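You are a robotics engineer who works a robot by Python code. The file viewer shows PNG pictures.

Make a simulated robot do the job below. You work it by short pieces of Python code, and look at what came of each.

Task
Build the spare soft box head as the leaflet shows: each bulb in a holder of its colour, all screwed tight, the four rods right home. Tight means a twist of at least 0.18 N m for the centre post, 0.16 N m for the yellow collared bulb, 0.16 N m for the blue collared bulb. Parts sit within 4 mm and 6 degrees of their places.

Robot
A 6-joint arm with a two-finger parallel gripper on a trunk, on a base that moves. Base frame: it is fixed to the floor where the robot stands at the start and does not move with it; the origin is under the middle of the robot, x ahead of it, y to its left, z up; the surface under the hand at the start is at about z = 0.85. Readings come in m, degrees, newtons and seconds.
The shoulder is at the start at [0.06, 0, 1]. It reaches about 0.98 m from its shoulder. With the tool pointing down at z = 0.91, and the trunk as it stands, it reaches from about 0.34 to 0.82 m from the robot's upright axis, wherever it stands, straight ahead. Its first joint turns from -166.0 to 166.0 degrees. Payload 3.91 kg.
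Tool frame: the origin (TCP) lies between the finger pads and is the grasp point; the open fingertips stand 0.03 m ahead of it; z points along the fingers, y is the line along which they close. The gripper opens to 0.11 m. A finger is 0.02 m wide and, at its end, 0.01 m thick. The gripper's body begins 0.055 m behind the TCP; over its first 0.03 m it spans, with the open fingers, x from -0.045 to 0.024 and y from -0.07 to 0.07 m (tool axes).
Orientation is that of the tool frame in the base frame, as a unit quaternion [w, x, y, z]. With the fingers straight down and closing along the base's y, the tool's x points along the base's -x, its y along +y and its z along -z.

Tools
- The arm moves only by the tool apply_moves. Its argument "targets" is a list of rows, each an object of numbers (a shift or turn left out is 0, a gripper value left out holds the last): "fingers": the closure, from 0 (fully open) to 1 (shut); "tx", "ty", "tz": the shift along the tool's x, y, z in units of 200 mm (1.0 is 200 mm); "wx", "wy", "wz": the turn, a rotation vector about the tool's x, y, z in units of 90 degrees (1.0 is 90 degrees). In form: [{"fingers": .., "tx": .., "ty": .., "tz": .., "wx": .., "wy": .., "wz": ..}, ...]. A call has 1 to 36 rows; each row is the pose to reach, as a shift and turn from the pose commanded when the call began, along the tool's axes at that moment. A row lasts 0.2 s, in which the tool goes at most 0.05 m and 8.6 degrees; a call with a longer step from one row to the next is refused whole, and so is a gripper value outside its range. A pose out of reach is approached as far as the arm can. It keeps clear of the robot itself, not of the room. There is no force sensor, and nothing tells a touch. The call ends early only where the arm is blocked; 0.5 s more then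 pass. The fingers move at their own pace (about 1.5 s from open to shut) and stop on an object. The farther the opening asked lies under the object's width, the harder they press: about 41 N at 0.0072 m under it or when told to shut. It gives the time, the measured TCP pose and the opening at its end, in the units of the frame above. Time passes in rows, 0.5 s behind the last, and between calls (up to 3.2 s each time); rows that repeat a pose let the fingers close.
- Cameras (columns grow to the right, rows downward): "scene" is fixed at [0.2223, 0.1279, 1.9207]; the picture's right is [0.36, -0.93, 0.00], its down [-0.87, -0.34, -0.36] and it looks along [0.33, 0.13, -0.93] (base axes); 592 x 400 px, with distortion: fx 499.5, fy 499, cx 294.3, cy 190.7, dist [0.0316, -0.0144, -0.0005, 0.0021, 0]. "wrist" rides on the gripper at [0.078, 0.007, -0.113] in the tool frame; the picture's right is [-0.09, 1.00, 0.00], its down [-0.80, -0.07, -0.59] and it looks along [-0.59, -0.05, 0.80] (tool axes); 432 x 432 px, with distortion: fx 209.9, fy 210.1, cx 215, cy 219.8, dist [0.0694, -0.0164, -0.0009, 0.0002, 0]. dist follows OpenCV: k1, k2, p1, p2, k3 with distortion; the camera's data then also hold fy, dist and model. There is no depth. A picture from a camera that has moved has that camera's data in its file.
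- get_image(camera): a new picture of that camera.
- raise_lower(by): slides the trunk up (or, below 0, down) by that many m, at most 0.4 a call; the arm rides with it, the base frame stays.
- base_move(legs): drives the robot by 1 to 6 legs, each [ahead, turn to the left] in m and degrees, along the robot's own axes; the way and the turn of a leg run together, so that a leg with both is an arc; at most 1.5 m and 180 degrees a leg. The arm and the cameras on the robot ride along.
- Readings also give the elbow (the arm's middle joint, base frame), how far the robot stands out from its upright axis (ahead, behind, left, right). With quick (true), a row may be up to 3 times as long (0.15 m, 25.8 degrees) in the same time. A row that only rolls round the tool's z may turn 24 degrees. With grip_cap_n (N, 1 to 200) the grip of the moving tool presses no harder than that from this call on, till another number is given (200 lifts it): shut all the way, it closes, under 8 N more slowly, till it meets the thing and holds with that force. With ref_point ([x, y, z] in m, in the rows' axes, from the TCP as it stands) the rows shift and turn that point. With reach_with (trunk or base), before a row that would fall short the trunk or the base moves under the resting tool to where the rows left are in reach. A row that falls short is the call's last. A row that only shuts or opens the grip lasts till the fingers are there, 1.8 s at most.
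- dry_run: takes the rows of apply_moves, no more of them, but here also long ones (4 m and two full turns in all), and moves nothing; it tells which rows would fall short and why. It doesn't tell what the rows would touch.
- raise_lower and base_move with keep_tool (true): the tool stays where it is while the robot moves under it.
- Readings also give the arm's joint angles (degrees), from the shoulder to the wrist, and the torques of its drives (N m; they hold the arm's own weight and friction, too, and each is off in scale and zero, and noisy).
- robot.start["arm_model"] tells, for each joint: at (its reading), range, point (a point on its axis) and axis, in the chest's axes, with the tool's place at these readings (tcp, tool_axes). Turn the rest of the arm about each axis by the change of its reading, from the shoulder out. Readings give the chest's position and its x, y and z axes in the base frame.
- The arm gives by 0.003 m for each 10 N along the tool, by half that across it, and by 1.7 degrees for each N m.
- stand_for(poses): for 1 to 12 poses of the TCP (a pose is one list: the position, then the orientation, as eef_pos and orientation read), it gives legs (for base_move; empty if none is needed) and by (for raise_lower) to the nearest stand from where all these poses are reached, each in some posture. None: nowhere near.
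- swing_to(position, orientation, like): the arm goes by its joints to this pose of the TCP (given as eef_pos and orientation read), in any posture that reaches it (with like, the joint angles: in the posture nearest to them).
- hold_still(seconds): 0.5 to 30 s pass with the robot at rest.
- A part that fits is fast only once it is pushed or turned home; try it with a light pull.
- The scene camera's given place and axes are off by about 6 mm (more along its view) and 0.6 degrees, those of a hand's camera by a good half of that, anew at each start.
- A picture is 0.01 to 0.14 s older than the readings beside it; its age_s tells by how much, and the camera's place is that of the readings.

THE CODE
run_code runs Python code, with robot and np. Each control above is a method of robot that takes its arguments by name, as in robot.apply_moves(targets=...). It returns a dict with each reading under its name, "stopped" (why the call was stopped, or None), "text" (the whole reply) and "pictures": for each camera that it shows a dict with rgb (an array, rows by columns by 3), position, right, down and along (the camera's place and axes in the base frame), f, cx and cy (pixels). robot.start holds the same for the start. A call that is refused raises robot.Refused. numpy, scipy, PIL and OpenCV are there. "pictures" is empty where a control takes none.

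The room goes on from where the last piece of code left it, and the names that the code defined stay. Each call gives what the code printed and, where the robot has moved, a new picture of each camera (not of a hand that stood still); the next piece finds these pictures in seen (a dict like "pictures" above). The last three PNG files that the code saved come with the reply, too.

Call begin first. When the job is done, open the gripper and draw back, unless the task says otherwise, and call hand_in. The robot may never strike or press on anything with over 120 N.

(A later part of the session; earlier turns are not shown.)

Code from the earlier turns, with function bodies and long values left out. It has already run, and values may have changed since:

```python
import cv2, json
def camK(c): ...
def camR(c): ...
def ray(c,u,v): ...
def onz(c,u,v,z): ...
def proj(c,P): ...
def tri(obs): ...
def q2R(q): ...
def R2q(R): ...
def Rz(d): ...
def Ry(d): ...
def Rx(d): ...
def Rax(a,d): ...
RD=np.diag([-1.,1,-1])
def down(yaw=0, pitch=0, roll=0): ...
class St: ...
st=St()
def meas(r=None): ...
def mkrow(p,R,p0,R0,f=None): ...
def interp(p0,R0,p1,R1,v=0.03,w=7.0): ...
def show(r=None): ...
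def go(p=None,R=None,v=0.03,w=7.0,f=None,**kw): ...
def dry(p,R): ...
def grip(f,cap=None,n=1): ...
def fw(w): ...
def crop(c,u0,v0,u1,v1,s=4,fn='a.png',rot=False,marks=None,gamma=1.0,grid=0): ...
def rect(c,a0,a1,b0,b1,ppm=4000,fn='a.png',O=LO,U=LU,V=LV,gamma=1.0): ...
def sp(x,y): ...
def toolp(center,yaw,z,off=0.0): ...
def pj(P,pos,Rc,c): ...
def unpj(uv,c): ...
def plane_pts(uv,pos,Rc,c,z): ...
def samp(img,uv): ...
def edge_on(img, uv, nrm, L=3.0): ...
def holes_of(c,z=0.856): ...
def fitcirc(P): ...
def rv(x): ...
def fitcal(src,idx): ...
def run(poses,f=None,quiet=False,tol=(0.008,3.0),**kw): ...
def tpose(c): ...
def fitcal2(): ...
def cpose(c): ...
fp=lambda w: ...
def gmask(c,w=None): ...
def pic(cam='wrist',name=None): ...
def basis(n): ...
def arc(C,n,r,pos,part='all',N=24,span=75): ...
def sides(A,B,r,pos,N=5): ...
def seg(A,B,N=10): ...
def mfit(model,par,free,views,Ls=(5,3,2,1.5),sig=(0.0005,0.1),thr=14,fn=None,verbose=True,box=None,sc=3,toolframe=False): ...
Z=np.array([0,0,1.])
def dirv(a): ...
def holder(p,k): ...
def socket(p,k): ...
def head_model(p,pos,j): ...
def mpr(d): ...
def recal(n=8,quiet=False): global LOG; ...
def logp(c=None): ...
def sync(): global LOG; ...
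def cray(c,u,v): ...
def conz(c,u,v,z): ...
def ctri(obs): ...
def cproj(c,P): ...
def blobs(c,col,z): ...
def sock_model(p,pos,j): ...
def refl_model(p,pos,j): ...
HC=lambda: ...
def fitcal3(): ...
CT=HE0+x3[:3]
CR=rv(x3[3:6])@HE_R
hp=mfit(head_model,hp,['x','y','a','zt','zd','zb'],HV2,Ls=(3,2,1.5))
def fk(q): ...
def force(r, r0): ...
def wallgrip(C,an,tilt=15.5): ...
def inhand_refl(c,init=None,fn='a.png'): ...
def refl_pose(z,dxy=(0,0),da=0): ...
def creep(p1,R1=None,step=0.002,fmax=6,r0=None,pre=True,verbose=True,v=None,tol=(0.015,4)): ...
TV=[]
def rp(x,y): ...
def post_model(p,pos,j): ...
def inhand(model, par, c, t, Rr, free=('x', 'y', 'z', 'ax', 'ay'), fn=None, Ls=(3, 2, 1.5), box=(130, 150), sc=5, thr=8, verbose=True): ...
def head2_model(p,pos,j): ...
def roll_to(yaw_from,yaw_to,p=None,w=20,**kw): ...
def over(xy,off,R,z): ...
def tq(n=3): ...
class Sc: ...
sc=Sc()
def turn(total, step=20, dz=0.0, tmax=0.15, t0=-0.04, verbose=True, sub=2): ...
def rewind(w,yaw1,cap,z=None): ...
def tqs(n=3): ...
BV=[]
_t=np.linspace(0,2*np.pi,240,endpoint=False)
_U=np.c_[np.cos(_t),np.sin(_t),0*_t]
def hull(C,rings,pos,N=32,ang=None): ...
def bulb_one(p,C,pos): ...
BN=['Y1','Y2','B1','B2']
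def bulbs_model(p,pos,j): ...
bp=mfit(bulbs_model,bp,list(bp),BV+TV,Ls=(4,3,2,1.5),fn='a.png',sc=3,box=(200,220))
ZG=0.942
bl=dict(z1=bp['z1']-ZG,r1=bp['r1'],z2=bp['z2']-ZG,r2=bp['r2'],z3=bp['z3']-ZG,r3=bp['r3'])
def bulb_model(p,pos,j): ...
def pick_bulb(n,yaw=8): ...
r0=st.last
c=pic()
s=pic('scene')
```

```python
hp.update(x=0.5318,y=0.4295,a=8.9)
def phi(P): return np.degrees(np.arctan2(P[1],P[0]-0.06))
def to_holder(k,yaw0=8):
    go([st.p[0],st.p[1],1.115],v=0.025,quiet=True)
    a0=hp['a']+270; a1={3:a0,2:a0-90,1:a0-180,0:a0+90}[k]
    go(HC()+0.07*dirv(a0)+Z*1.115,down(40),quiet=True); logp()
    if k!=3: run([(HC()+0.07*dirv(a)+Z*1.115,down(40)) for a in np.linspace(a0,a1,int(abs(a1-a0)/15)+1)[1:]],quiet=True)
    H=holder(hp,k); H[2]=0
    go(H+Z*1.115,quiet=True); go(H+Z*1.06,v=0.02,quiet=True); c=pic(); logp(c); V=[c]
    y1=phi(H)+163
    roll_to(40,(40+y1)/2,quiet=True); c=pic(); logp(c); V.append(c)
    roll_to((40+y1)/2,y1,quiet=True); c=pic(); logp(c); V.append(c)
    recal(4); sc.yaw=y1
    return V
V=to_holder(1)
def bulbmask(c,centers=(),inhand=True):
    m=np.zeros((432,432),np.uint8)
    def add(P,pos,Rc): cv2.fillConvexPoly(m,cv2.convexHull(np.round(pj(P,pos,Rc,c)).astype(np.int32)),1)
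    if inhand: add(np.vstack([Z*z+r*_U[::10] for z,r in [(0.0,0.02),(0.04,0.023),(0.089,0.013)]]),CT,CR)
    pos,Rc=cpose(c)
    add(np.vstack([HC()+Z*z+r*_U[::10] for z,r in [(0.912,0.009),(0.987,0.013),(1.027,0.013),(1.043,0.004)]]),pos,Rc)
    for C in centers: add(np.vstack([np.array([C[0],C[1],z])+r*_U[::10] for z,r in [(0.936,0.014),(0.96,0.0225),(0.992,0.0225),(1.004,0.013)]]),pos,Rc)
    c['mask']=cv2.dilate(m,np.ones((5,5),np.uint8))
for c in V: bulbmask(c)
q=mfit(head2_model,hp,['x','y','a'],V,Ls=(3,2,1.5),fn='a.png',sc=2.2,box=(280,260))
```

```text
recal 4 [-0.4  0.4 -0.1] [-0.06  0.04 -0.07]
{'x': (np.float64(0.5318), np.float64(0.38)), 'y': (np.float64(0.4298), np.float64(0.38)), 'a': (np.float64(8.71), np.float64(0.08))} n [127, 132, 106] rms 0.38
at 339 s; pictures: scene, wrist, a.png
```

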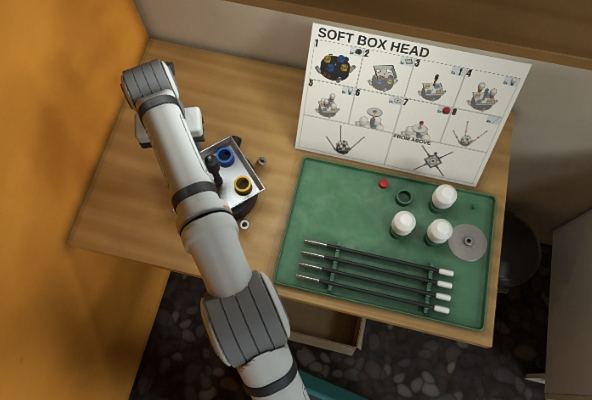

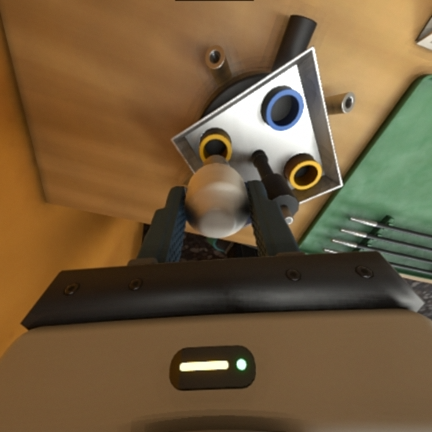

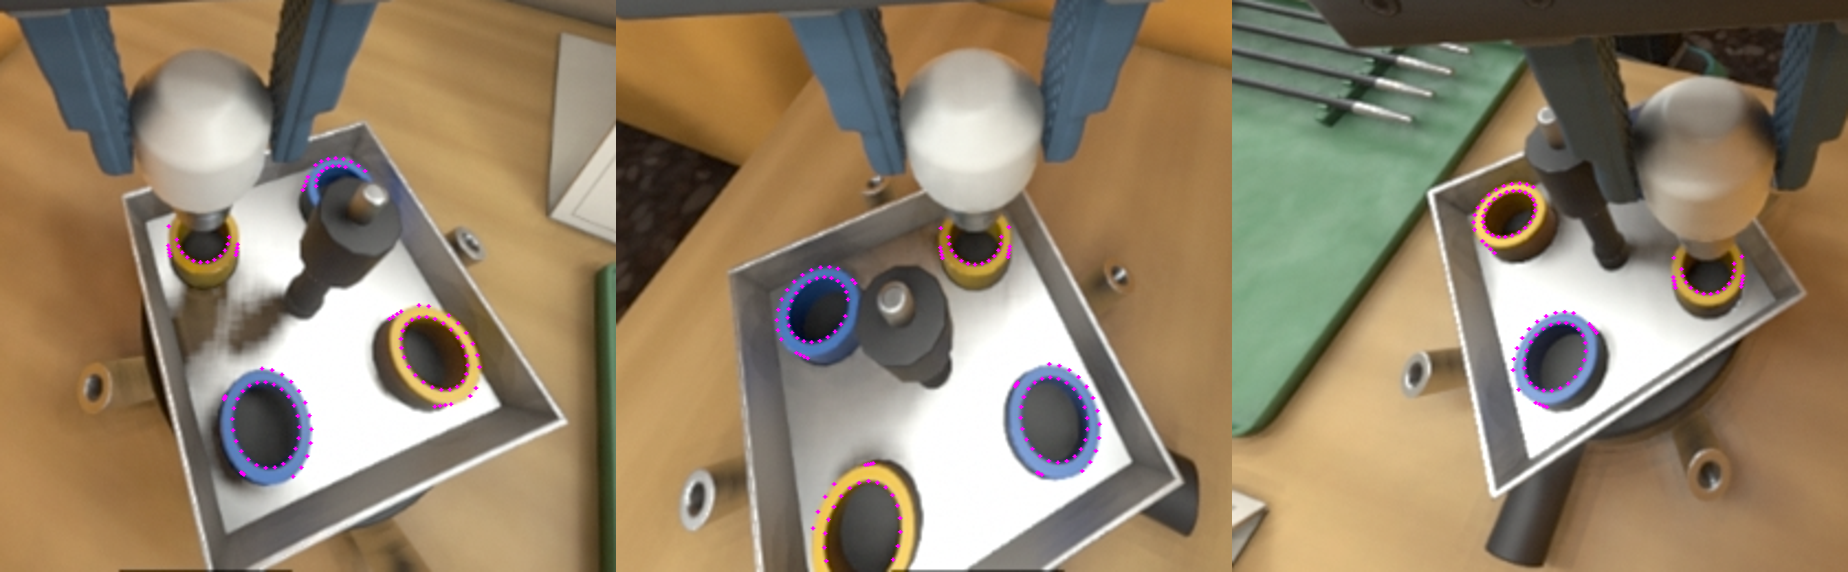

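```python
hp.update(x=0.5318,y=0.4297,a=8.8)
def insert_bulb(k,off):
    H=holder(hp,k); R=down(sc.yaw); sc.axis=H.copy(); sc.off=np.array(off)
    go(over(H,sc.off,R,1.034),R,v=0.009,quiet=True)
    ok=creep(over(H,sc.off,R,0.998),step=0.002,fmax=4); sc.r0=creep.r0; sc.z=st.p[2]
    print(ok,'bottom z',meas()[0][2]-0.0895)
    c=pic(); crop(c,140,110,300,260,6,'a.png',rot=True)
insert_bulb(1,[-0.0006,0.0001,0])
```

```text
cmd [0.5239 0.4844 1.032 ] err [ 1.3 -0.   0.4] F [-0. -0. -0.] Fax 0.0 w 0.0441 t7 -0.02
cmd [0.5239 0.4844 1.03  ] err [ 1.1  0.8 -0.3] F [0.  0.1 0.8] Fax 0.8 w 0.0441 t7 -0.08
cmd [0.5239 0.4844 1.028 ] err [ 0.3 -0.3 -0.1] F [0.3 0.  0.5] Fax 0.5 w 0.0441 t7 -0.01
cmd [0.5239 0.4844 1.026 ] err [ 1.9  0.9 -1. ] F [0.  0.2 0.3] Fax 0.3 w 0.0441 t7 -0.07
cmd [0.5239 0.4844 1.024 ] err [ 1.6  0.1 -0.9] F [-0.1  0.3 -0.4] Fax -0.4 w 0.0441 t7 -0.08
cmd [0.5239 0.4844 1.022 ] err [0.2 0.4 0. ] F [ 0.2  0.1 -0.3] Fax -0.3 w 0.0441 t7 -0.08
cmd [0.5239 0.4844 1.02  ] err [ 0.7 -0.3  0.7] F [0.3 0.2 0.6] Fax 0.6 w 0.0441 t7 -0.1
cmd [0.5239 0.4844 1.018 ] err [ 0.8  0.7 -0.4] F [ 0.3 -0.1 -0.2] Fax -0.2 w 0.0441 t7 -0.02
cmd [0.5239 0.4844 1.016 ] err [0.5 0.1 0. ] F [ 0.   0.1 -0.6] Fax -0.6 w 0.0441 t7 -0.06
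cmd [0.5239 0.4844 1.014 ] err [ 1.8  0.6 -0.5] F [ 0.5  0.2 -0.5] Fax -0.5 w 0.0441 t7 0.0
cmd [0.5239 0.4844 1.012 ] err [0.6 0.4 1.9] F [-0.1  0.2  0.8] Fax 0.8 w 0.0441 t7 -0.05
cmd [0.5239 0.4844 1.01  ] err [2.  0.4 1.5] F [2.8 1.9 0.6] Fax 0.6 w 0.0441 t7 -0.05
cmd [0.5239 0.4844 1.008 ] err [2.  0.3 3.5] F [2.  3.4 6.1] Fax 6.1 w 0.0441 t7 0.01
False bottom z 0.922
at 348 s; pictures: scene, wrist, a.png
```

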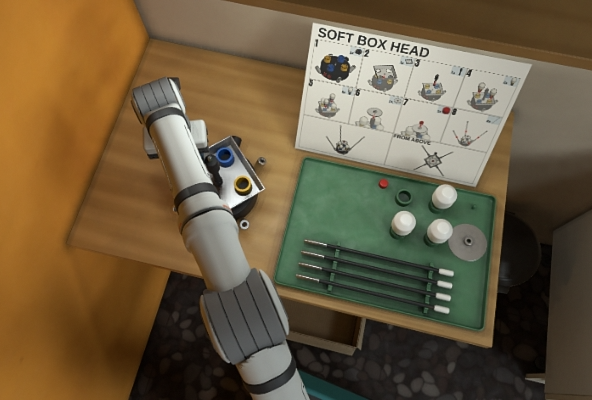

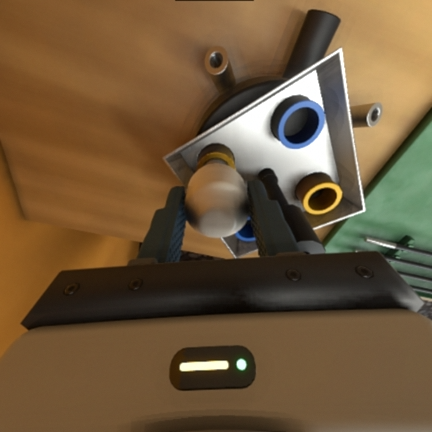

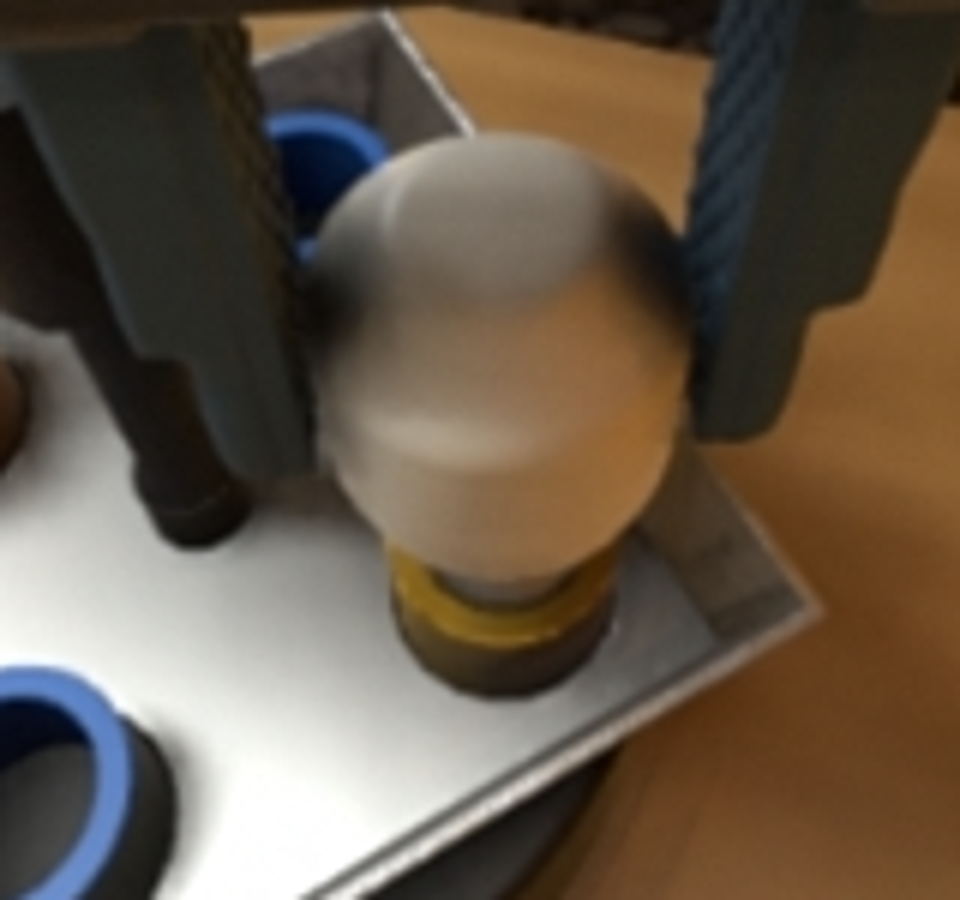

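```python
def screw(total,step=15,pitch=0.003,Fset=3.5,tmax=0.12,t0=-0.03,verbose=True):
    n=int(round(total/step)); out=[]
    for i in range(n):
        sc.yaw-=total/n; sc.z-=pitch*total/n/360; R=down(sc.yaw)
        r=run([(over(sc.axis,sc.off,R,sc.z),R)],quiet=True,tol=(0.012,4)); p,Rm=meas(); F=force(r,sc.r0); t=r['joint torques'][6]
        out.append('%.0f z%.1f F(%.0f,%.0f,%.1f) t%.2f'%(sc.yaw,(sc.z-1)*1000,*F,t))
        sc.z+=np.clip((F[2]-Fset)*0.00008,-0.0005,0.0005)
        if t-t0>tmax: 
            if verbose: print(' | '.join(out),'w',r['grip_width'])
            return False
    if verbose: print(' | '.join(out),'w',r['grip_width'])
    return True
sc.axis+=np.array([0.0003,0.0004,0])
print(screw(326))
c=pic(); crop(c,140,110,300,260,6,'a.png',rot=True)
```

```text
194 z7.9 F(1,-1,4.6) t0.04 | 180 z7.8 F(3,1,4.5) t0.03 | 165 z7.8 F(1,-3,4.8) t0.01 | 150 z7.8 F(1,-3,4.9) t-0.01 | 135 z7.8 F(1,-3,4.5) t0.04 | 120 z7.7 F(1,-2,5.0) t0.06 | 106 z7.7 F(1,-2,4.7) t0.04 | 91 z7.7 F(1,-1,4.9) t0.00 | 76 z7.7 F(-1,-3,5.7) t0.00 | 61 z7.7 F(-2,-3,3.2) t0.05 | 46 z7.6 F(-1,-2,2.8) t-0.01 | 31 z7.4 F(-2,-1,3.4) t0.04 | 17 z7.3 F(-3,-1,2.1) t0.01 | 2 z7.1 F(-2,-0,2.7) t0.02 | -13 z6.9 F(-2,-0,2.7) t0.00 | -28 z6.7 F(-2,-0,3.0) t-0.03 | -43 z6.5 F(-2,2,2.8) t0.03 | -57 z6.3 F(-1,3,3.3) t0.01 | -72 z6.2 F(-2,2,2.8) t0.05 | -87 z6.0 F(-0,3,3.4) t0.02 | -102 z5.9 F(0,2,3.7) t-0.02 | -117 z5.8 F(-0,2,3.1) t0.03 w 0.0441
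True
at 362 s; pictures: scene, wrist, a.png
```

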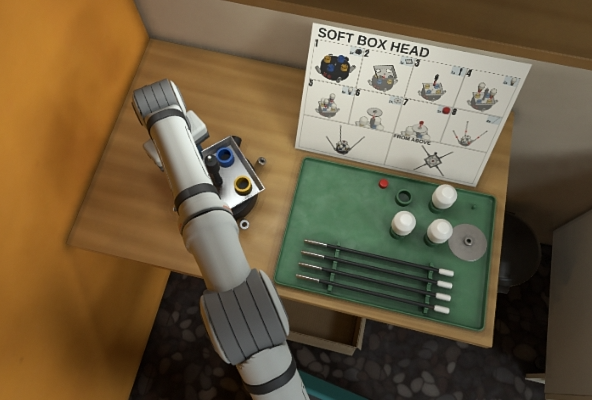

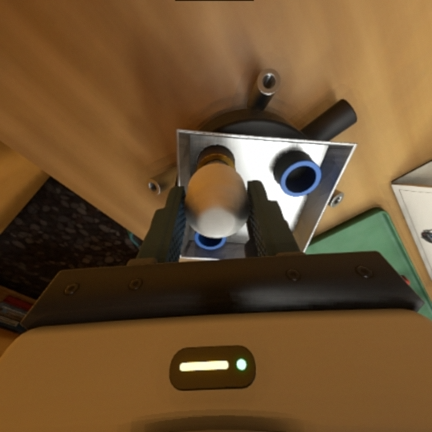

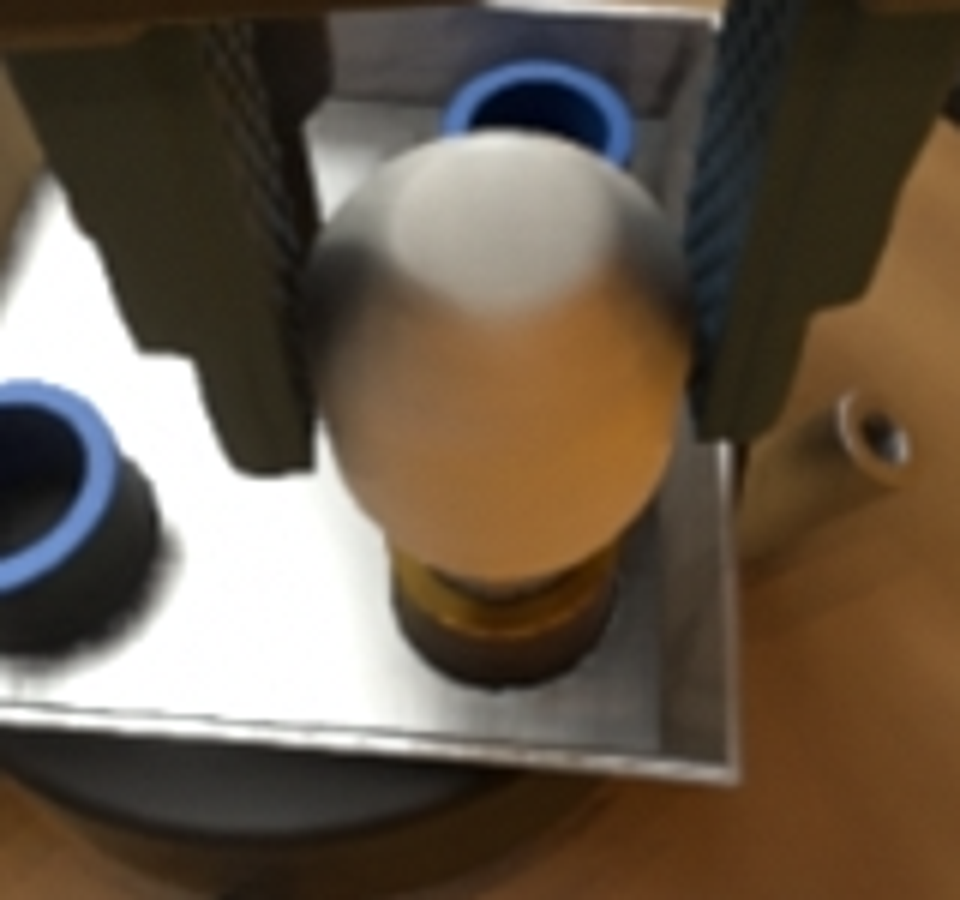

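```python
def finger_off(yaw):
    d=HC()-sc.axis; ap=np.degrees(np.arctan2(d[1],d[0])); return abs((yaw+90-ap+90)%180-90)
def regrip_bulb(cap=15):
    zb=sc.z+0.001
    go([st.p[0],st.p[1],zb],quiet=True)
    w=0.054 if finger_off(sc.yaw)>35 else 0.0485
    robot.apply_moves(targets=[dict(fingers=fw(w))])
    A=np.array([sc.axis[0],sc.axis[1],0]); go(A+Z*(zb+0.04),v=0.02,quiet=True)
    y1=phi(A)+163
    while finger_off(y1)<36: y1-=2
    roll_to(sc.yaw,y1,w=22,quiet=True,f=fw(0.054)); sc.yaw=y1; logp()
    go(A+Z*(zb+0.006),down(y1),v=0.015,quiet=True); go(A+Z*zb,v=0.003,quiet=True); c=pic(); logp(c)
    sc.z=zb; sc.off=np.zeros(3); sc.r0=tq(2); r=robot.apply_moves(targets=[dict(fingers=1.0)]*2,grip_cap_n=cap); st.last=r
    print('regrip w',r['grip_width'],'F',np.round(force(r,sc.r0),1),'t7 base',sc.r0['joint torques'][6])
    sc.z-=0.0008
    return c
def stroke(**kw):
    y0=phi(sc.axis)-163
    while finger_off(y0)<36: y0+=2
    return screw(sc.yaw-y0,pitch=0.0035,Fset=2.5,**kw)
c=regrip_bulb()
print(stroke(tmax=0.15))
```

```text
regrip w 0.0438 F [-0.1 -3.   0. ] t7 base -0.05
136 z5.8 F(-0,-3,2.5) t-0.01 | 121 z5.7 F(-2,-4,2.5) t0.00 | 107 z5.5 F(-2,-4,1.4) t0.01 | 92 z5.3 F(-3,-4,2.2) t0.01 | 77 z5.1 F(-2,-4,1.6) t0.00 | 62 z4.9 F(-2,-4,1.9) t-0.03 | 47 z4.7 F(-2,-1,1.2) t-0.03 | 32 z4.4 F(-3,-2,1.5) t0.01 | 17 z4.2 F(-3,-1,1.6) t-0.03 | 2 z4.0 F(-2,-2,1.4) t-0.05 | -13 z3.8 F(-2,-1,3.2) t-0.01 | -27 z3.7 F(-3,0,4.5) t0.04 | -42 z3.7 F(-3,0,1.6) t-0.02 | -57 z3.5 F(-3,-2,1.6) t0.02 | -72 z3.3 F(0,0,1.8) t0.06 | -87 z3.1 F(0,-0,3.2) t0.01 | -102 z3.0 F(0,0,3.1) t0.00 | -117 z2.9 F(-0,-0,2.0) t-0.02 w 0.0438
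True
at 384 s; pictures: scene, wrist
```

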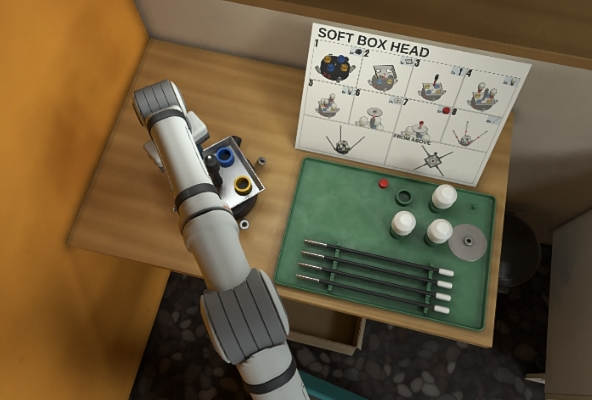

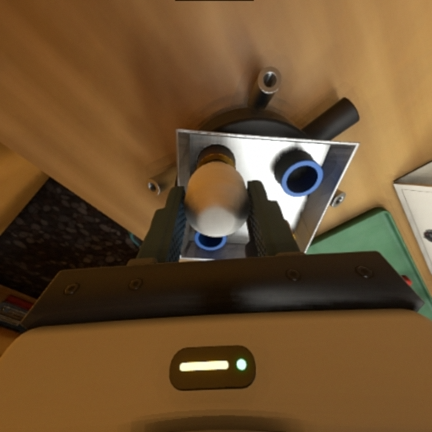

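```python
sc.axis+=np.array([-0.0003,-0.0003,0])
for i in range(2):
    c=regrip_bulb()
    if not stroke(tmax=0.15): break
print(tqs(3))
```

```text
regrip w 0.0438 F [-0.7 -1.  -1.5] t7 base -0.02
136 z2.9 F(-1,-1,-2.0) t0.00 | 121 z2.4 F(-1,-1,-1.7) t-0.02 | 107 z1.9 F(-1,-1,2.9) t-0.12 | 92 z1.8 F(-2,-1,3.1) t0.03 | 77 z1.7 F(-0,-0,2.5) t-0.06 | 62 z1.6 F(0,-0,3.2) t-0.03 | 47 z1.5 F(-0,-0,0.4) t-0.03 | 32 z1.2 F(-0,-0,3.3) t0.01 | 17 z1.1 F(0,-0,3.2) t-0.02 | 2 z1.0 F(0,-0,2.7) t0.03 | -13 z0.9 F(1,-2,2.4) t0.01 | -27 z0.7 F(1,-3,3.4) t0.05 | -42 z0.6 F(0,0,3.5) t0.01 | -57 z0.6 F(0,-0,3.2) t0.03 | -72 z0.5 F(-0,-1,3.4) t-0.02 | -87 z0.4 F(-2,-2,1.5) t-0.02 | -102 z0.2 F(-1,-1,1.0) t0.01 | -117 z-0.1 F(-0,0,2.1) t0.00 w 0.0438
regrip w 0.0434 F [-0.9 -0.5  0.8] t7 base -0.060000000000000005
136 z-0.1 F(-1,-1,0.3) t-0.02 | 121 z-0.4 F(-1,-0,0.3) t0.01 | 107 z-0.7 F(-1,-1,2.6) t-0.02 | 92 z-0.8 F(-1,-0,3.5) t0.01 | 77 z-0.9 F(-3,-2,3.2) t-0.04 | 62 z-1.0 F(-0,0,2.4) t-0.01 | 47 z-1.1 F(-3,-2,3.4) t0.03 | 32 z-1.2 F(-3,-2,2.9) t0.02 | 17 z-1.3 F(-3,-1,2.9) t0.00 | 2 z-1.4 F(-1,-0,3.0) t0.02 | -13 z-1.6 F(-1,-0,3.4) t-0.04 | -27 z-1.6 F(-2,-1,2.3) t0.02 | -42 z-1.8 F(-3,-1,2.9) t0.07 | -57 z-1.9 F(-3,-0,3.1) t0.07 | -72 z-2.0 F(-1,-1,3.4) t0.32 w 0.0437
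[0.29, 0.22, 0.28]
at 425 s; pictures: scene, wrist
```

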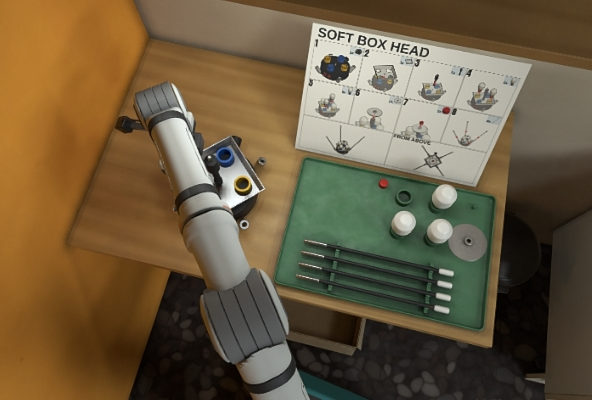

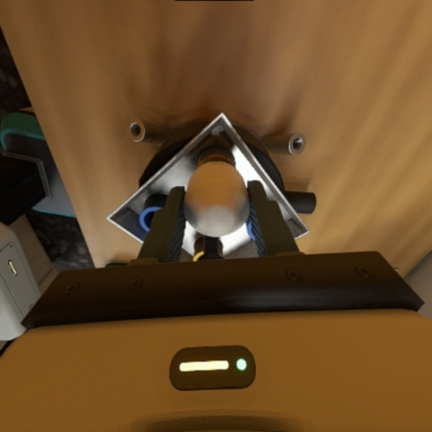

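```python
DONE=[1]
def leave_bulb():
    w=0.054 if finger_off(sc.yaw)>35 else 0.0485
    grip(fw(w))
    go([st.p[0],st.p[1],1.09],v=0.015,quiet=True); c=pic(); logp(c)
    bulbmask(c,[holder(hp,k) for k in DONE],inhand=False)
    return c
c=leave_bulb()
def head3_model(p,pos,j):
    cs=head2_model(p,pos,j) if len(p.get('skip',()))<4 else []
    C=np.array([p['x'],p['y'],0])
    for k in range(4):
        M,n=socket(p,k); e=dirv(p['a']+45+90*k); v=pos-C; v[2]=0
        if k in p.get('noso',()) or (e@v)<-0.03: continue
        cs+=[arc(M,n,p['so'],pos,'all'),arc(M,n,p['si'],pos,'all',16)]
    Cr=C+Z*0.912
    for k in range(4):
        Rk=Rz(p['a']+45+p.get('ar',0)+90*k)
        if p.get('rim',1): cs.append(seg(Cr+Rk@np.array([0.0735,-0.06,0.0245]),Cr+Rk@np.array([0.0735,0.06,0.0245])))
    return cs
q=mfit(head3_model,dict(hp,skip=DONE,rim=0),['x','y','a'],[c],Ls=(4,3,2,1.5),fn='b.png',sc=3,box=(280,260))
go(HC()+0.1*dirv(230)+Z*1.10,down(-20),quiet=True)
go([0.62,0.15,1.06],down(8),quiet=True)
bl.update(r1=0.0218,r2=0.022)
t=pick_bulb('Y2')
```

```text
t 425.7 p [0.5248 0.4836 0.9974] err mm [ 1.4 -0.6 -0.6] rot [-0.03  0.16 -0.26] w 0.0546 q [-46.2, 43.8, 0.0, 61.3, 0.0, 75.1, 118.5] tq [-0.13, -27.09, -0.52, -7.59, -0.17, -0.21, 0.01] 
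{'x': (np.float64(0.5323), np.float64(0.75)), 'y': (np.float64(0.43), np.float64(0.75)), 'a': (np.float64(8.7), np.float64(0.16))} n [112] rms 0.46
t 433.7 p [ 0.6775 -0.0306  1.0082] err mm [ 1.7 -1.1 -1.8] rot [ 0.24 -0.1  -0.09] w 0.0623 q [2.9, 34.5, 0.0, 76.0, 0.2, 69.5, -10.9] tq [0.32, -23.88, -0.92, -6.97, -0.16, -0.24, -0.02] 
recal 4 [ 0.7 -0.8  0.1] [-0.01 -0.05 -0.14]
t 435.8 p [ 0.6742 -0.0297  0.9422] err mm [-1.6 -0.2  0.2] rot [ 0.12 -0.11 -0.09] w 0.0623 q [2.7, 37.5, 0.0, 81.7, 0.1, 60.7, -10.7] tq [0.13, -24.63, -0.71, -6.71, -0.05, -0.07, -0.03] 
{'x': (np.float64(-0.0006), np.float64(0.17)), 'y': (np.float64(-0.0006), np.float64(0.16))} n [32] rms 0.37
by pose [-0.0011 -0.0006  0.    ]
at 436 s; pictures: scene, wrist, b.png, a.png
```

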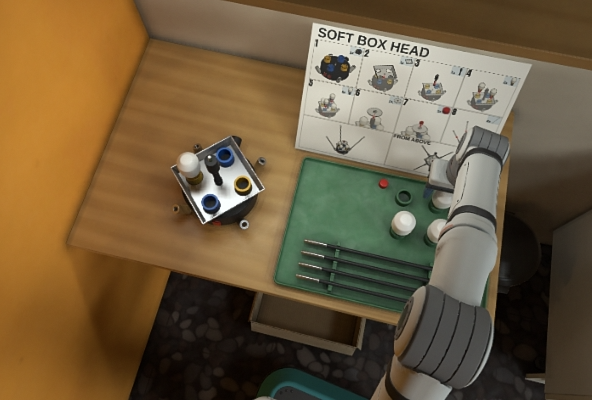

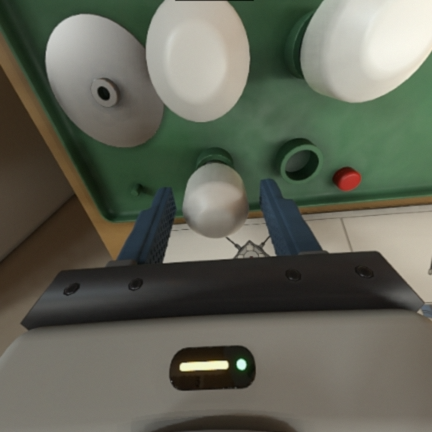

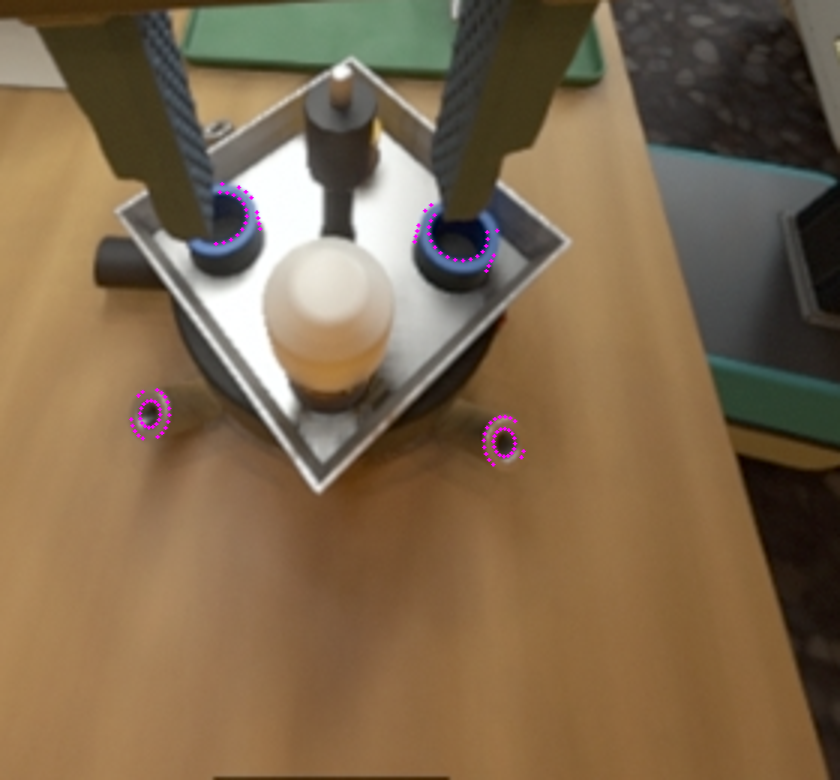

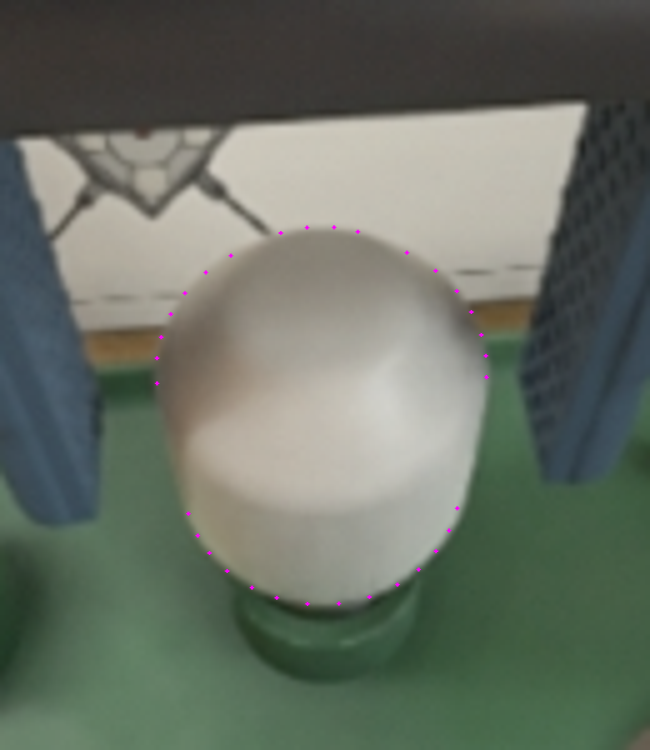

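```python
def take_bulb(t):
    go(st.p+st.R@np.array([t[0],t[1],0]),quiet=True); r0=st.last
    grip(1.0,cap=15,n=3)
    go(st.p+Z*0.01,v=0.003,quiet=True); go(st.p+Z*0.035,v=0.008,quiet=True); print(force(st.last,r0),st.last['grip_width'])
    assert 0.042<st.last['grip_width']<0.046
    c=pic(); return inhand(bulb_model,bl,c,np.zeros(3),RD.T,free=('x','y'),fn='c.png',sc=4)[0]
def check_head(V,fn='b.png'):
    for c in V: bulbmask(c,[holder(hp,k) for k in DONE])
    return mfit(head3_model,dict(hp,skip=DONE,rim=0),['x','y','a'],V,Ls=(3,2,1.5),fn=fn,sc=2.2,box=(280,260))
off=take_bulb([-0.0008,-0.0006])
V=to_holder(3); q=check_head(V)
assert abs(q['x']-hp['x'])<0.002 and abs(q['y']-hp['y'])<0.002
hp.update(x=(q['x']+hp['x'])/2,y=(q['y']+hp['y'])/2,a=(q['a']+hp['a'])/2)
insert_bulb(3,[off[0],off[1],0])
```

```text
t 438.5 p [ 0.6757 -0.0291  0.9419] err mm [-1.   0.9 -0.1] rot [ 0.11  0.01 -0.09] w 0.044 q [2.7, 37.7, 0.0, 81.3, 0.1, 61.0, -10.7] tq [0.62, -23.85, -0.48, -6.98, -0.16, -0.23, 0.05] 
[0.0726 0.1109 0.4084] 0.044
{'x': (np.float64(0.0001), np.float64(0.17)), 'y': (np.float64(0.0002), np.float64(0.21))} n [25] rms 0.36
recal 4 [-0.8  0.6 -0. ] [-0.04  0.04 -0.12]
{'x': (np.float64(0.5321), np.float64(0.39)), 'y': (np.float64(0.4297), np.float64(0.39)), 'a': (np.float64(8.48), np.float64(0.08))} n [135, 128, 117] rms 0.44
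cmd [0.5401 0.3755 1.032 ] err [ 0.2  0.8 -0.3] F [-0. -0. -0.] Fax 0.0 w 0.044 t7 -0.03
cmd [0.5401 0.3755 1.03  ] err [ 0.9 -0.1  0.9] F [ 0.  -0.1  0.7] Fax 0.7 w 0.044 t7 -0.03
cmd [0.5401 0.3755 1.028 ] err [-0.5  0.6  1.8] F [0.5 0.3 0.3] Fax 0.3 w 0.044 t7 -0.04
cmd [0.5401 0.3755 1.026 ] err [0.3 0.4 0.8] F [ 0.5  0.5 -0.4] Fax -0.4 w 0.044 t7 -0.04
cmd [0.5401 0.3755 1.024 ] err [ 0.7 -0.5  1.1] F [ 0.1 -0.   0.2] Fax 0.2 w 0.044 t7 -0.05
cmd [0.5401 0.3755 1.022 ] err [-1.2 -0.5 -0.2] F [ 0.5  0.1 -0.5] Fax -0.5 w 0.044 t7 -0.06
cmd [0.5401 0.3755 1.02  ] err [ 0.9  0.1 -0.4] F [ 0.1 -0.1 -0.4] Fax -0.4 w 0.044 t7 -0.1
cmd [0.5401 0.3755 1.018 ] err [ 0.5 -1.   0.1] F [0.4 0.1 1.1] Fax 1.1 w 0.044 t7 -0.02
cmd [0.5401 0.3755 1.016 ] err [ 0.6 -0.8  1. ] F [0.3 0.1 0.6] Fax 0.6 w 0.044 t7 -0.08
cmd [0.5401 0.3755 1.014 ] err [1.5 1.3 0.2] F [ 0.2 -0.1  0.7] Fax 0.7 w 0.044 t7 -0.02
cmd [0.5401 0.3755 1.012 ] err [ 0.3  0.6 -0.3] F [-0.  -0.6  0.6] Fax 0.6 w 0.044 t7 -0.11
cmd [0.5401 0.3755 1.01  ] err [ 0.1 -0.3  0.6] F [-0.  -0.7 -0.6] Fax -0.6 w 0.044 t7 -0.04
cmd [0.5401 0.3755 1.008 ] err [-0.1  0.2  0.7] F [ 0.3 -1.5  1.7] Fax 1.7 w 0.044 t7 -0.1
cmd [0.5401 0.3755 1.006 ] err [-0.1  0.1  2.7] F [ 0.2 -0.4  4.4] Fax 4.4 w 0.044 t7 0.0
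False bottom z 0.9191999999999999
at 461 s; pictures: scene, wrist, c.png, b.png, a.png
```

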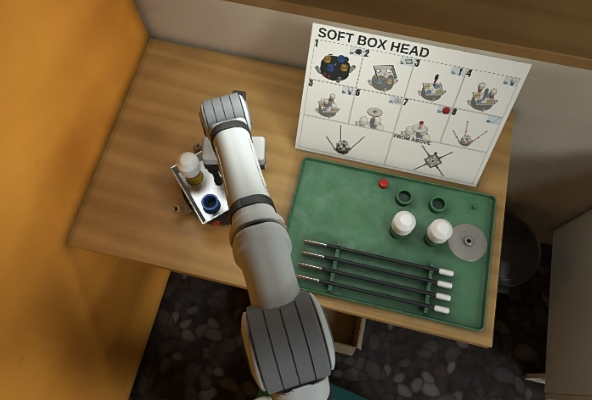

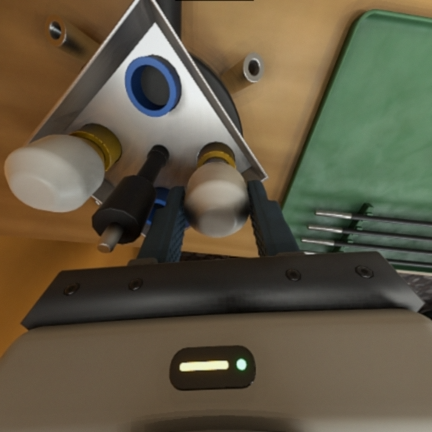

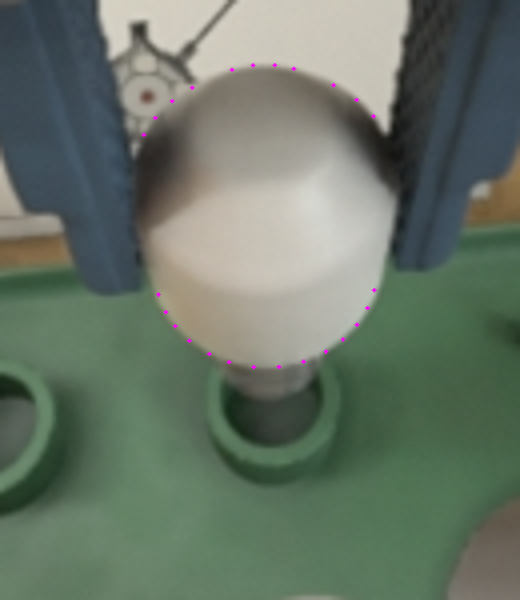

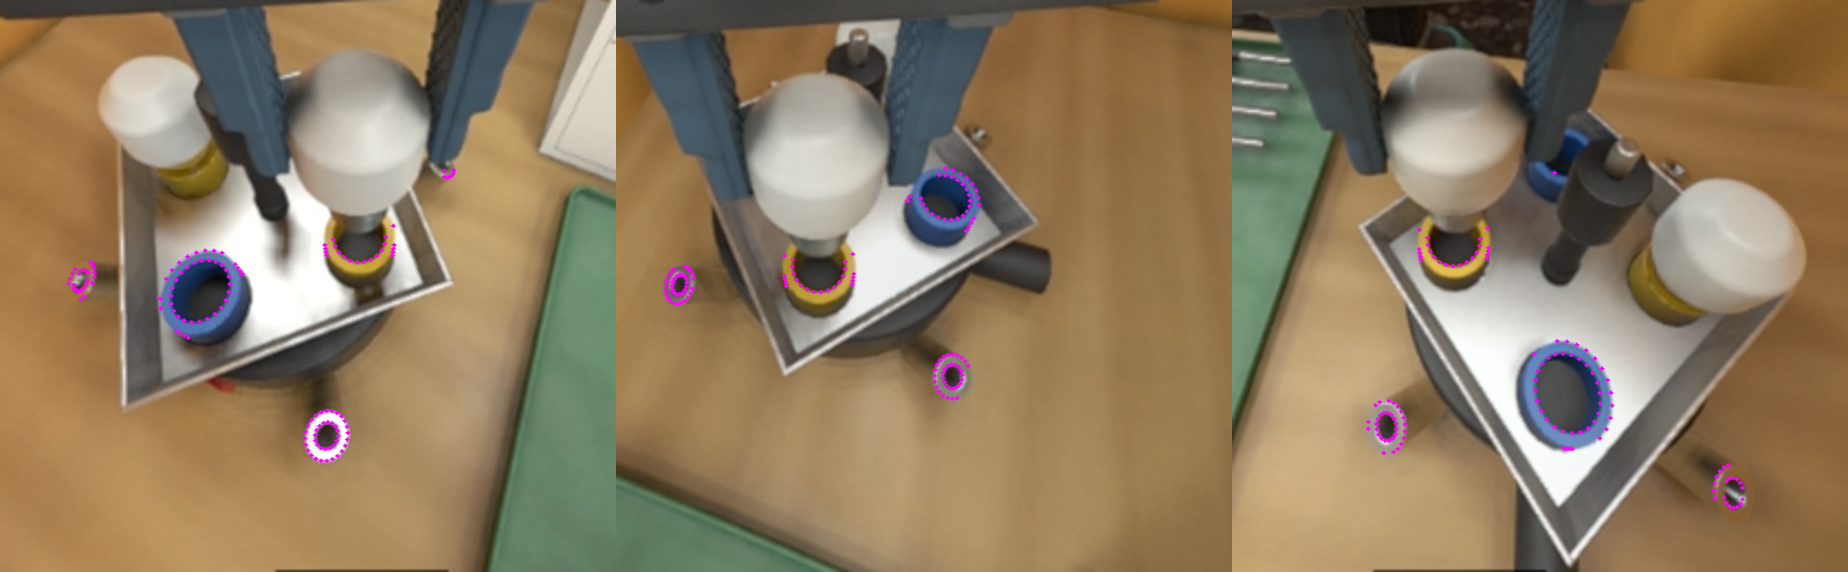

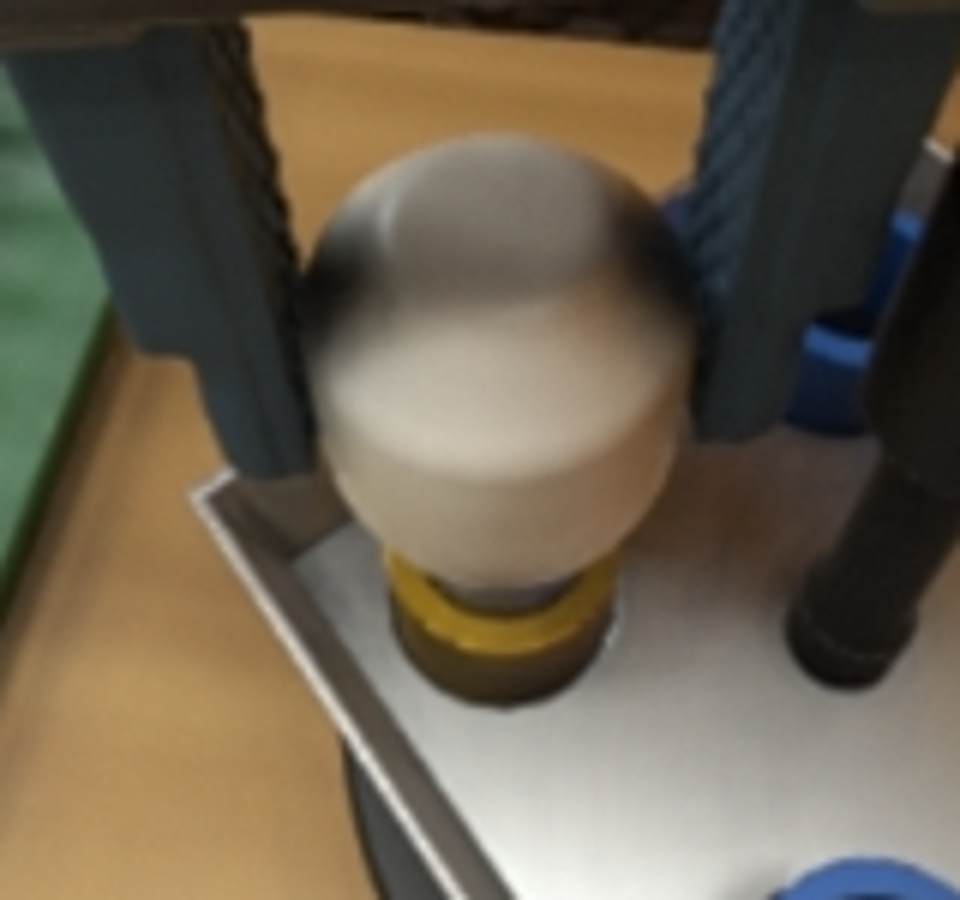

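```python
def screw_home(maxstrokes=5):
    tot=0
    for i in range(maxstrokes):
        if i: regrip_bulb()
        y=sc.yaw
        if i==0:
            y0=phi(sc.axis)-163
            while finger_off(y0)<36: y0+=2
            ok=screw(sc.yaw-y0,step=15,pitch=0.0035,Fset=3.5,tmax=0.16)
        else: ok=stroke(tmax=0.16,step=14 if tot<450 else 8)
        tot+=y-sc.yaw; print('total',round(tot))
        if not ok: break
    t=tqs(3); print(t); return tot,t
print(screw_home())
```

```text
186 z5.9 F(-0,-0,4.3) t0.03 | 171 z5.8 F(-0,-1,4.8) t0.05 | 157 z5.7 F(1,-3,5.3) t0.05 | 142 z5.7 F(-0,-1,5.2) t0.04 | 127 z5.7 F(0,-1,5.0) t0.00 | 112 z5.7 F(0,-1,4.6) t0.00 | 97 z5.6 F(0,-0,3.1) t-0.02 | 82 z5.5 F(0,-0,3.7) t0.03 | 68 z5.3 F(-0,-0,5.0) t0.01 | 53 z5.3 F(-2,-1,3.4) t0.03 | 38 z5.2 F(-3,2,4.5) t-0.07 | 23 z5.1 F(-2,-1,4.7) t0.01 | 8 z5.1 F(-2,-1,3.3) t0.04 | -6 z4.9 F(-2,-1,2.9) t0.02 | -21 z4.7 F(0,-0,5.7) t0.03 | -36 z4.7 F(0,-0,3.9) t-0.05 | -51 z4.6 F(-1,2,5.6) t0.01 | -66 z4.7 F(-0,-0,4.1) t-0.06 | -81 z4.6 F(0,-0,3.7) t-0.01 | -95 z4.4 F(0,0,3.8) t-0.08 | -110 z4.3 F(0,0,4.0) t0.05 | -125 z4.2 F(3,1,3.6) t-0.06 w 0.044
total 326
regrip w 0.044 F [-0.   0.   0.5] t7 base -0.034999999999999996
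137 z4.3 F(0,-3,2.6) t-0.01 | 123 z4.2 F(1,-2,0.7) t-0.01 | 110 z3.9 F(-2,-4,2.1) t-0.04 | 96 z3.7 F(-2,-4,2.4) t0.01 | 82 z3.6 F(-2,-1,2.2) t0.03 | 68 z3.4 F(-2,-3,2.6) t0.02 | 54 z3.3 F(-1,-3,2.2) t0.00 | 41 z3.1 F(0,-0,2.0) t0.01 | 27 z3.0 F(0,-0,3.3) t0.01 | 13 z2.9 F(0,-0,2.9) t0.00 | -1 z2.8 F(0,-0,2.9) t-0.02 | -15 z2.7 F(1,-0,2.9) t0.06 | -28 z2.6 F(0,0,1.0) t-0.01 | -42 z2.3 F(-0,3,1.7) t-0.03 | -56 z2.1 F(-1,3,2.3) t-0.02 | -70 z2.0 F(-0,3,2.9) t0.00 | -84 z1.9 F(0,1,2.3) t-0.01 | -97 z1.7 F(3,1,2.1) t-0.01 | -111 z1.6 F(3,1,3.3) t0.04 | -125 z1.5 F(3,1,2.9) t0.02 w 0.044
total 602
regrip w 0.0435 F [ 0.8  2.6 -2.3] t7 base -0.025
143 z1.6 F(-2,2,-0.9) t-0.04 | 135 z1.3 F(-1,2,-0.9) t-0.09 | 127 z0.9 F(-1,-1,3.7) t-0.02 | 119 z1.0 F(-1,-1,2.5) t-0.11 | 110 z0.9 F(-0,-0,2.7) t-0.04 | 102 z0.8 F(-0,-1,2.9) t0.05 | 94 z0.8 F(-0,-0,1.0) t-0.06 | 86 z0.6 F(0,-0,0.6) t-0.07 | 78 z0.3 F(2,1,2.7) t-0.03 | 70 z0.3 F(3,1,3.3) t0.01 | 62 z0.3 F(-1,2,1.9) t-0.01 | 54 z0.1 F(2,3,1.0) t-0.13 | 45 z-0.1 F(1,1,3.4) t0.00 | 37 z-0.1 F(2,1,1.2) t-0.02 | 29 z-0.2 F(0,-0,1.3) t0.03 | 21 z-0.4 F(-1,-1,3.4) t0.04 | 13 z-0.4 F(-0,-1,3.3) t-0.07 | 5 z-0.4 F(-0,-0,2.7) t-0.02 | -3 z-0.5 F(3,1,2.6) t-0.04 | -11 z-0.6 F(0,-1,1.2) t-0.06 | -19 z-0.8 F(2,0,3.4) t-0.02 | -28 z-0.8 F(-0,-1,3.1) t0.00 | -36 z-0.8 F(0,-0,3.5) t-0.02 | -44 z-0.8 F(2,0,3.6) t-0.05 | -52 z-0.8 F(-0,-0,3.8) t-0.11 | -60 z-0.8 F(0,-0,3.5) t0.02 | -68 z-0.8 F(0,-1,0.6) t-0.05 | -76 z-1.0 F(0,-3,3.3) t-0.01 | -84 z-1.0 F(1,-3,3.4) t-0.14 | -93 z-1.0 F(1,-3,1.2) t0.01 | -101 z-1.2 F(1,-3,3.3) t-0.03 | -109 z-1.2 F(-0,-1,2.8) t-0.03 | -117 z-1.3 F(0,-3,3.5) t-0.09 | -125 z-1.3 F(-0,-1,0.9) t-0.07 w 0.0437
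total 878
regrip w 0.0438 F [2.3 1.1 0.5] t7 base -0.034999999999999996
143 z-1.3 F(2,0,0.9) t-0.08 | 135 z-1.5 F(2,1,3.2) t-0.06 | 127 z-1.5 F(3,1,1.9) t-0.10 | 119 z-1.6 F(2,2,2.9) t0.03 | 110 z-1.7 F(-0,-0,0.7) t-0.09 | 102 z-1.9 F(-1,-0,2.6) t0.07 | 94 z-2.0 F(0,-2,3.1) t-0.05 | 86 z-2.0 F(0,-2,3.0) t-0.01 | 78 z-2.0 F(-0,0,2.9) t-0.02 | 70 z-2.1 F(-0,-1,2.3) t0.06 | 62 z-2.2 F(-0,-0,2.3) t-0.03 | 54 z-2.3 F(-1,-1,2.5) t-0.05 | 45 z-2.4 F(-1,-3,2.4) t0.05 | 37 z-2.4 F(1,-3,2.7) t0.02 | 29 z-2.5 F(-0,-1,2.7) t-0.06 | 21 z-2.6 F(-0,-1,2.5) t-0.01 | 13 z-2.7 F(-1,-0,2.9) t-0.03 | 5 z-2.7 F(-2,-1,2.8) t-0.05 | -3 z-2.8 F(-1,-1,3.0) t-0.03 | -11 z-2.8 F(-1,2,2.9) t-0.13 | -19 z-2.8 F(-1,2,2.8) t0.05 | -28 z-2.9 F(-1,2,2.8) t0.00 | -36 z-2.9 F(-0,-1,3.4) t0.05 | -44 z-2.9 F(-2,-0,2.6) t0.07 | -52 z-3.0 F(-0,-1,1.7) t0.28 w 0.0435
total 1081
[0.14, 0.21, 0.15]
(np.float64(1080.9425656681626), [0.14, 0.21, 0.15])
at 551 s; pictures: scene, wrist
```

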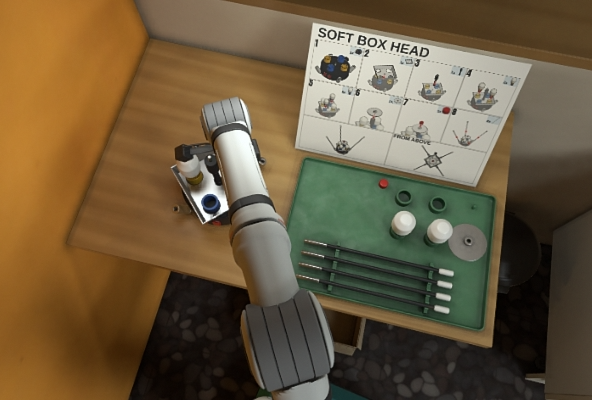

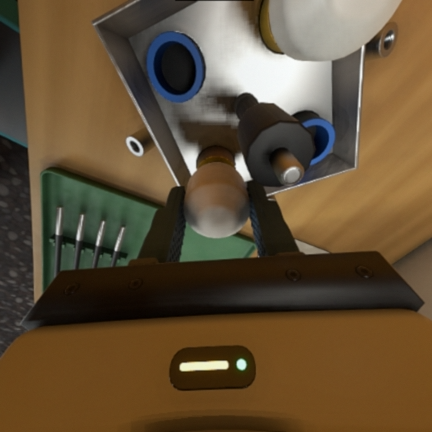

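```python
def snug(goal=0.23,nmax=5):
    for i in range(nmax):
        turn(3,step=3,sub=1,tmax=9); t=[st.last['joint torques'][6]]+tqs(2); print('   ',t)
        if np.mean(t)>goal: return True
    return False
print(snug())
```

```text
yaw -55 q7 92.3 z 0.9983 ez 1.4 F [-0.6 -0.7  0.5] t7 0.28 w 0.0435 lag 0.67
    [0.28, 0.21, 0.2]
yaw -58 q7 95.3 z 0.9983 ez 1.4 F [-0.4 -0.5  0.7] t7 0.31 w 0.0435 lag 0.80
    [0.31, 0.21, 0.27]
True
at 553 s; pictures: scene, wrist
```

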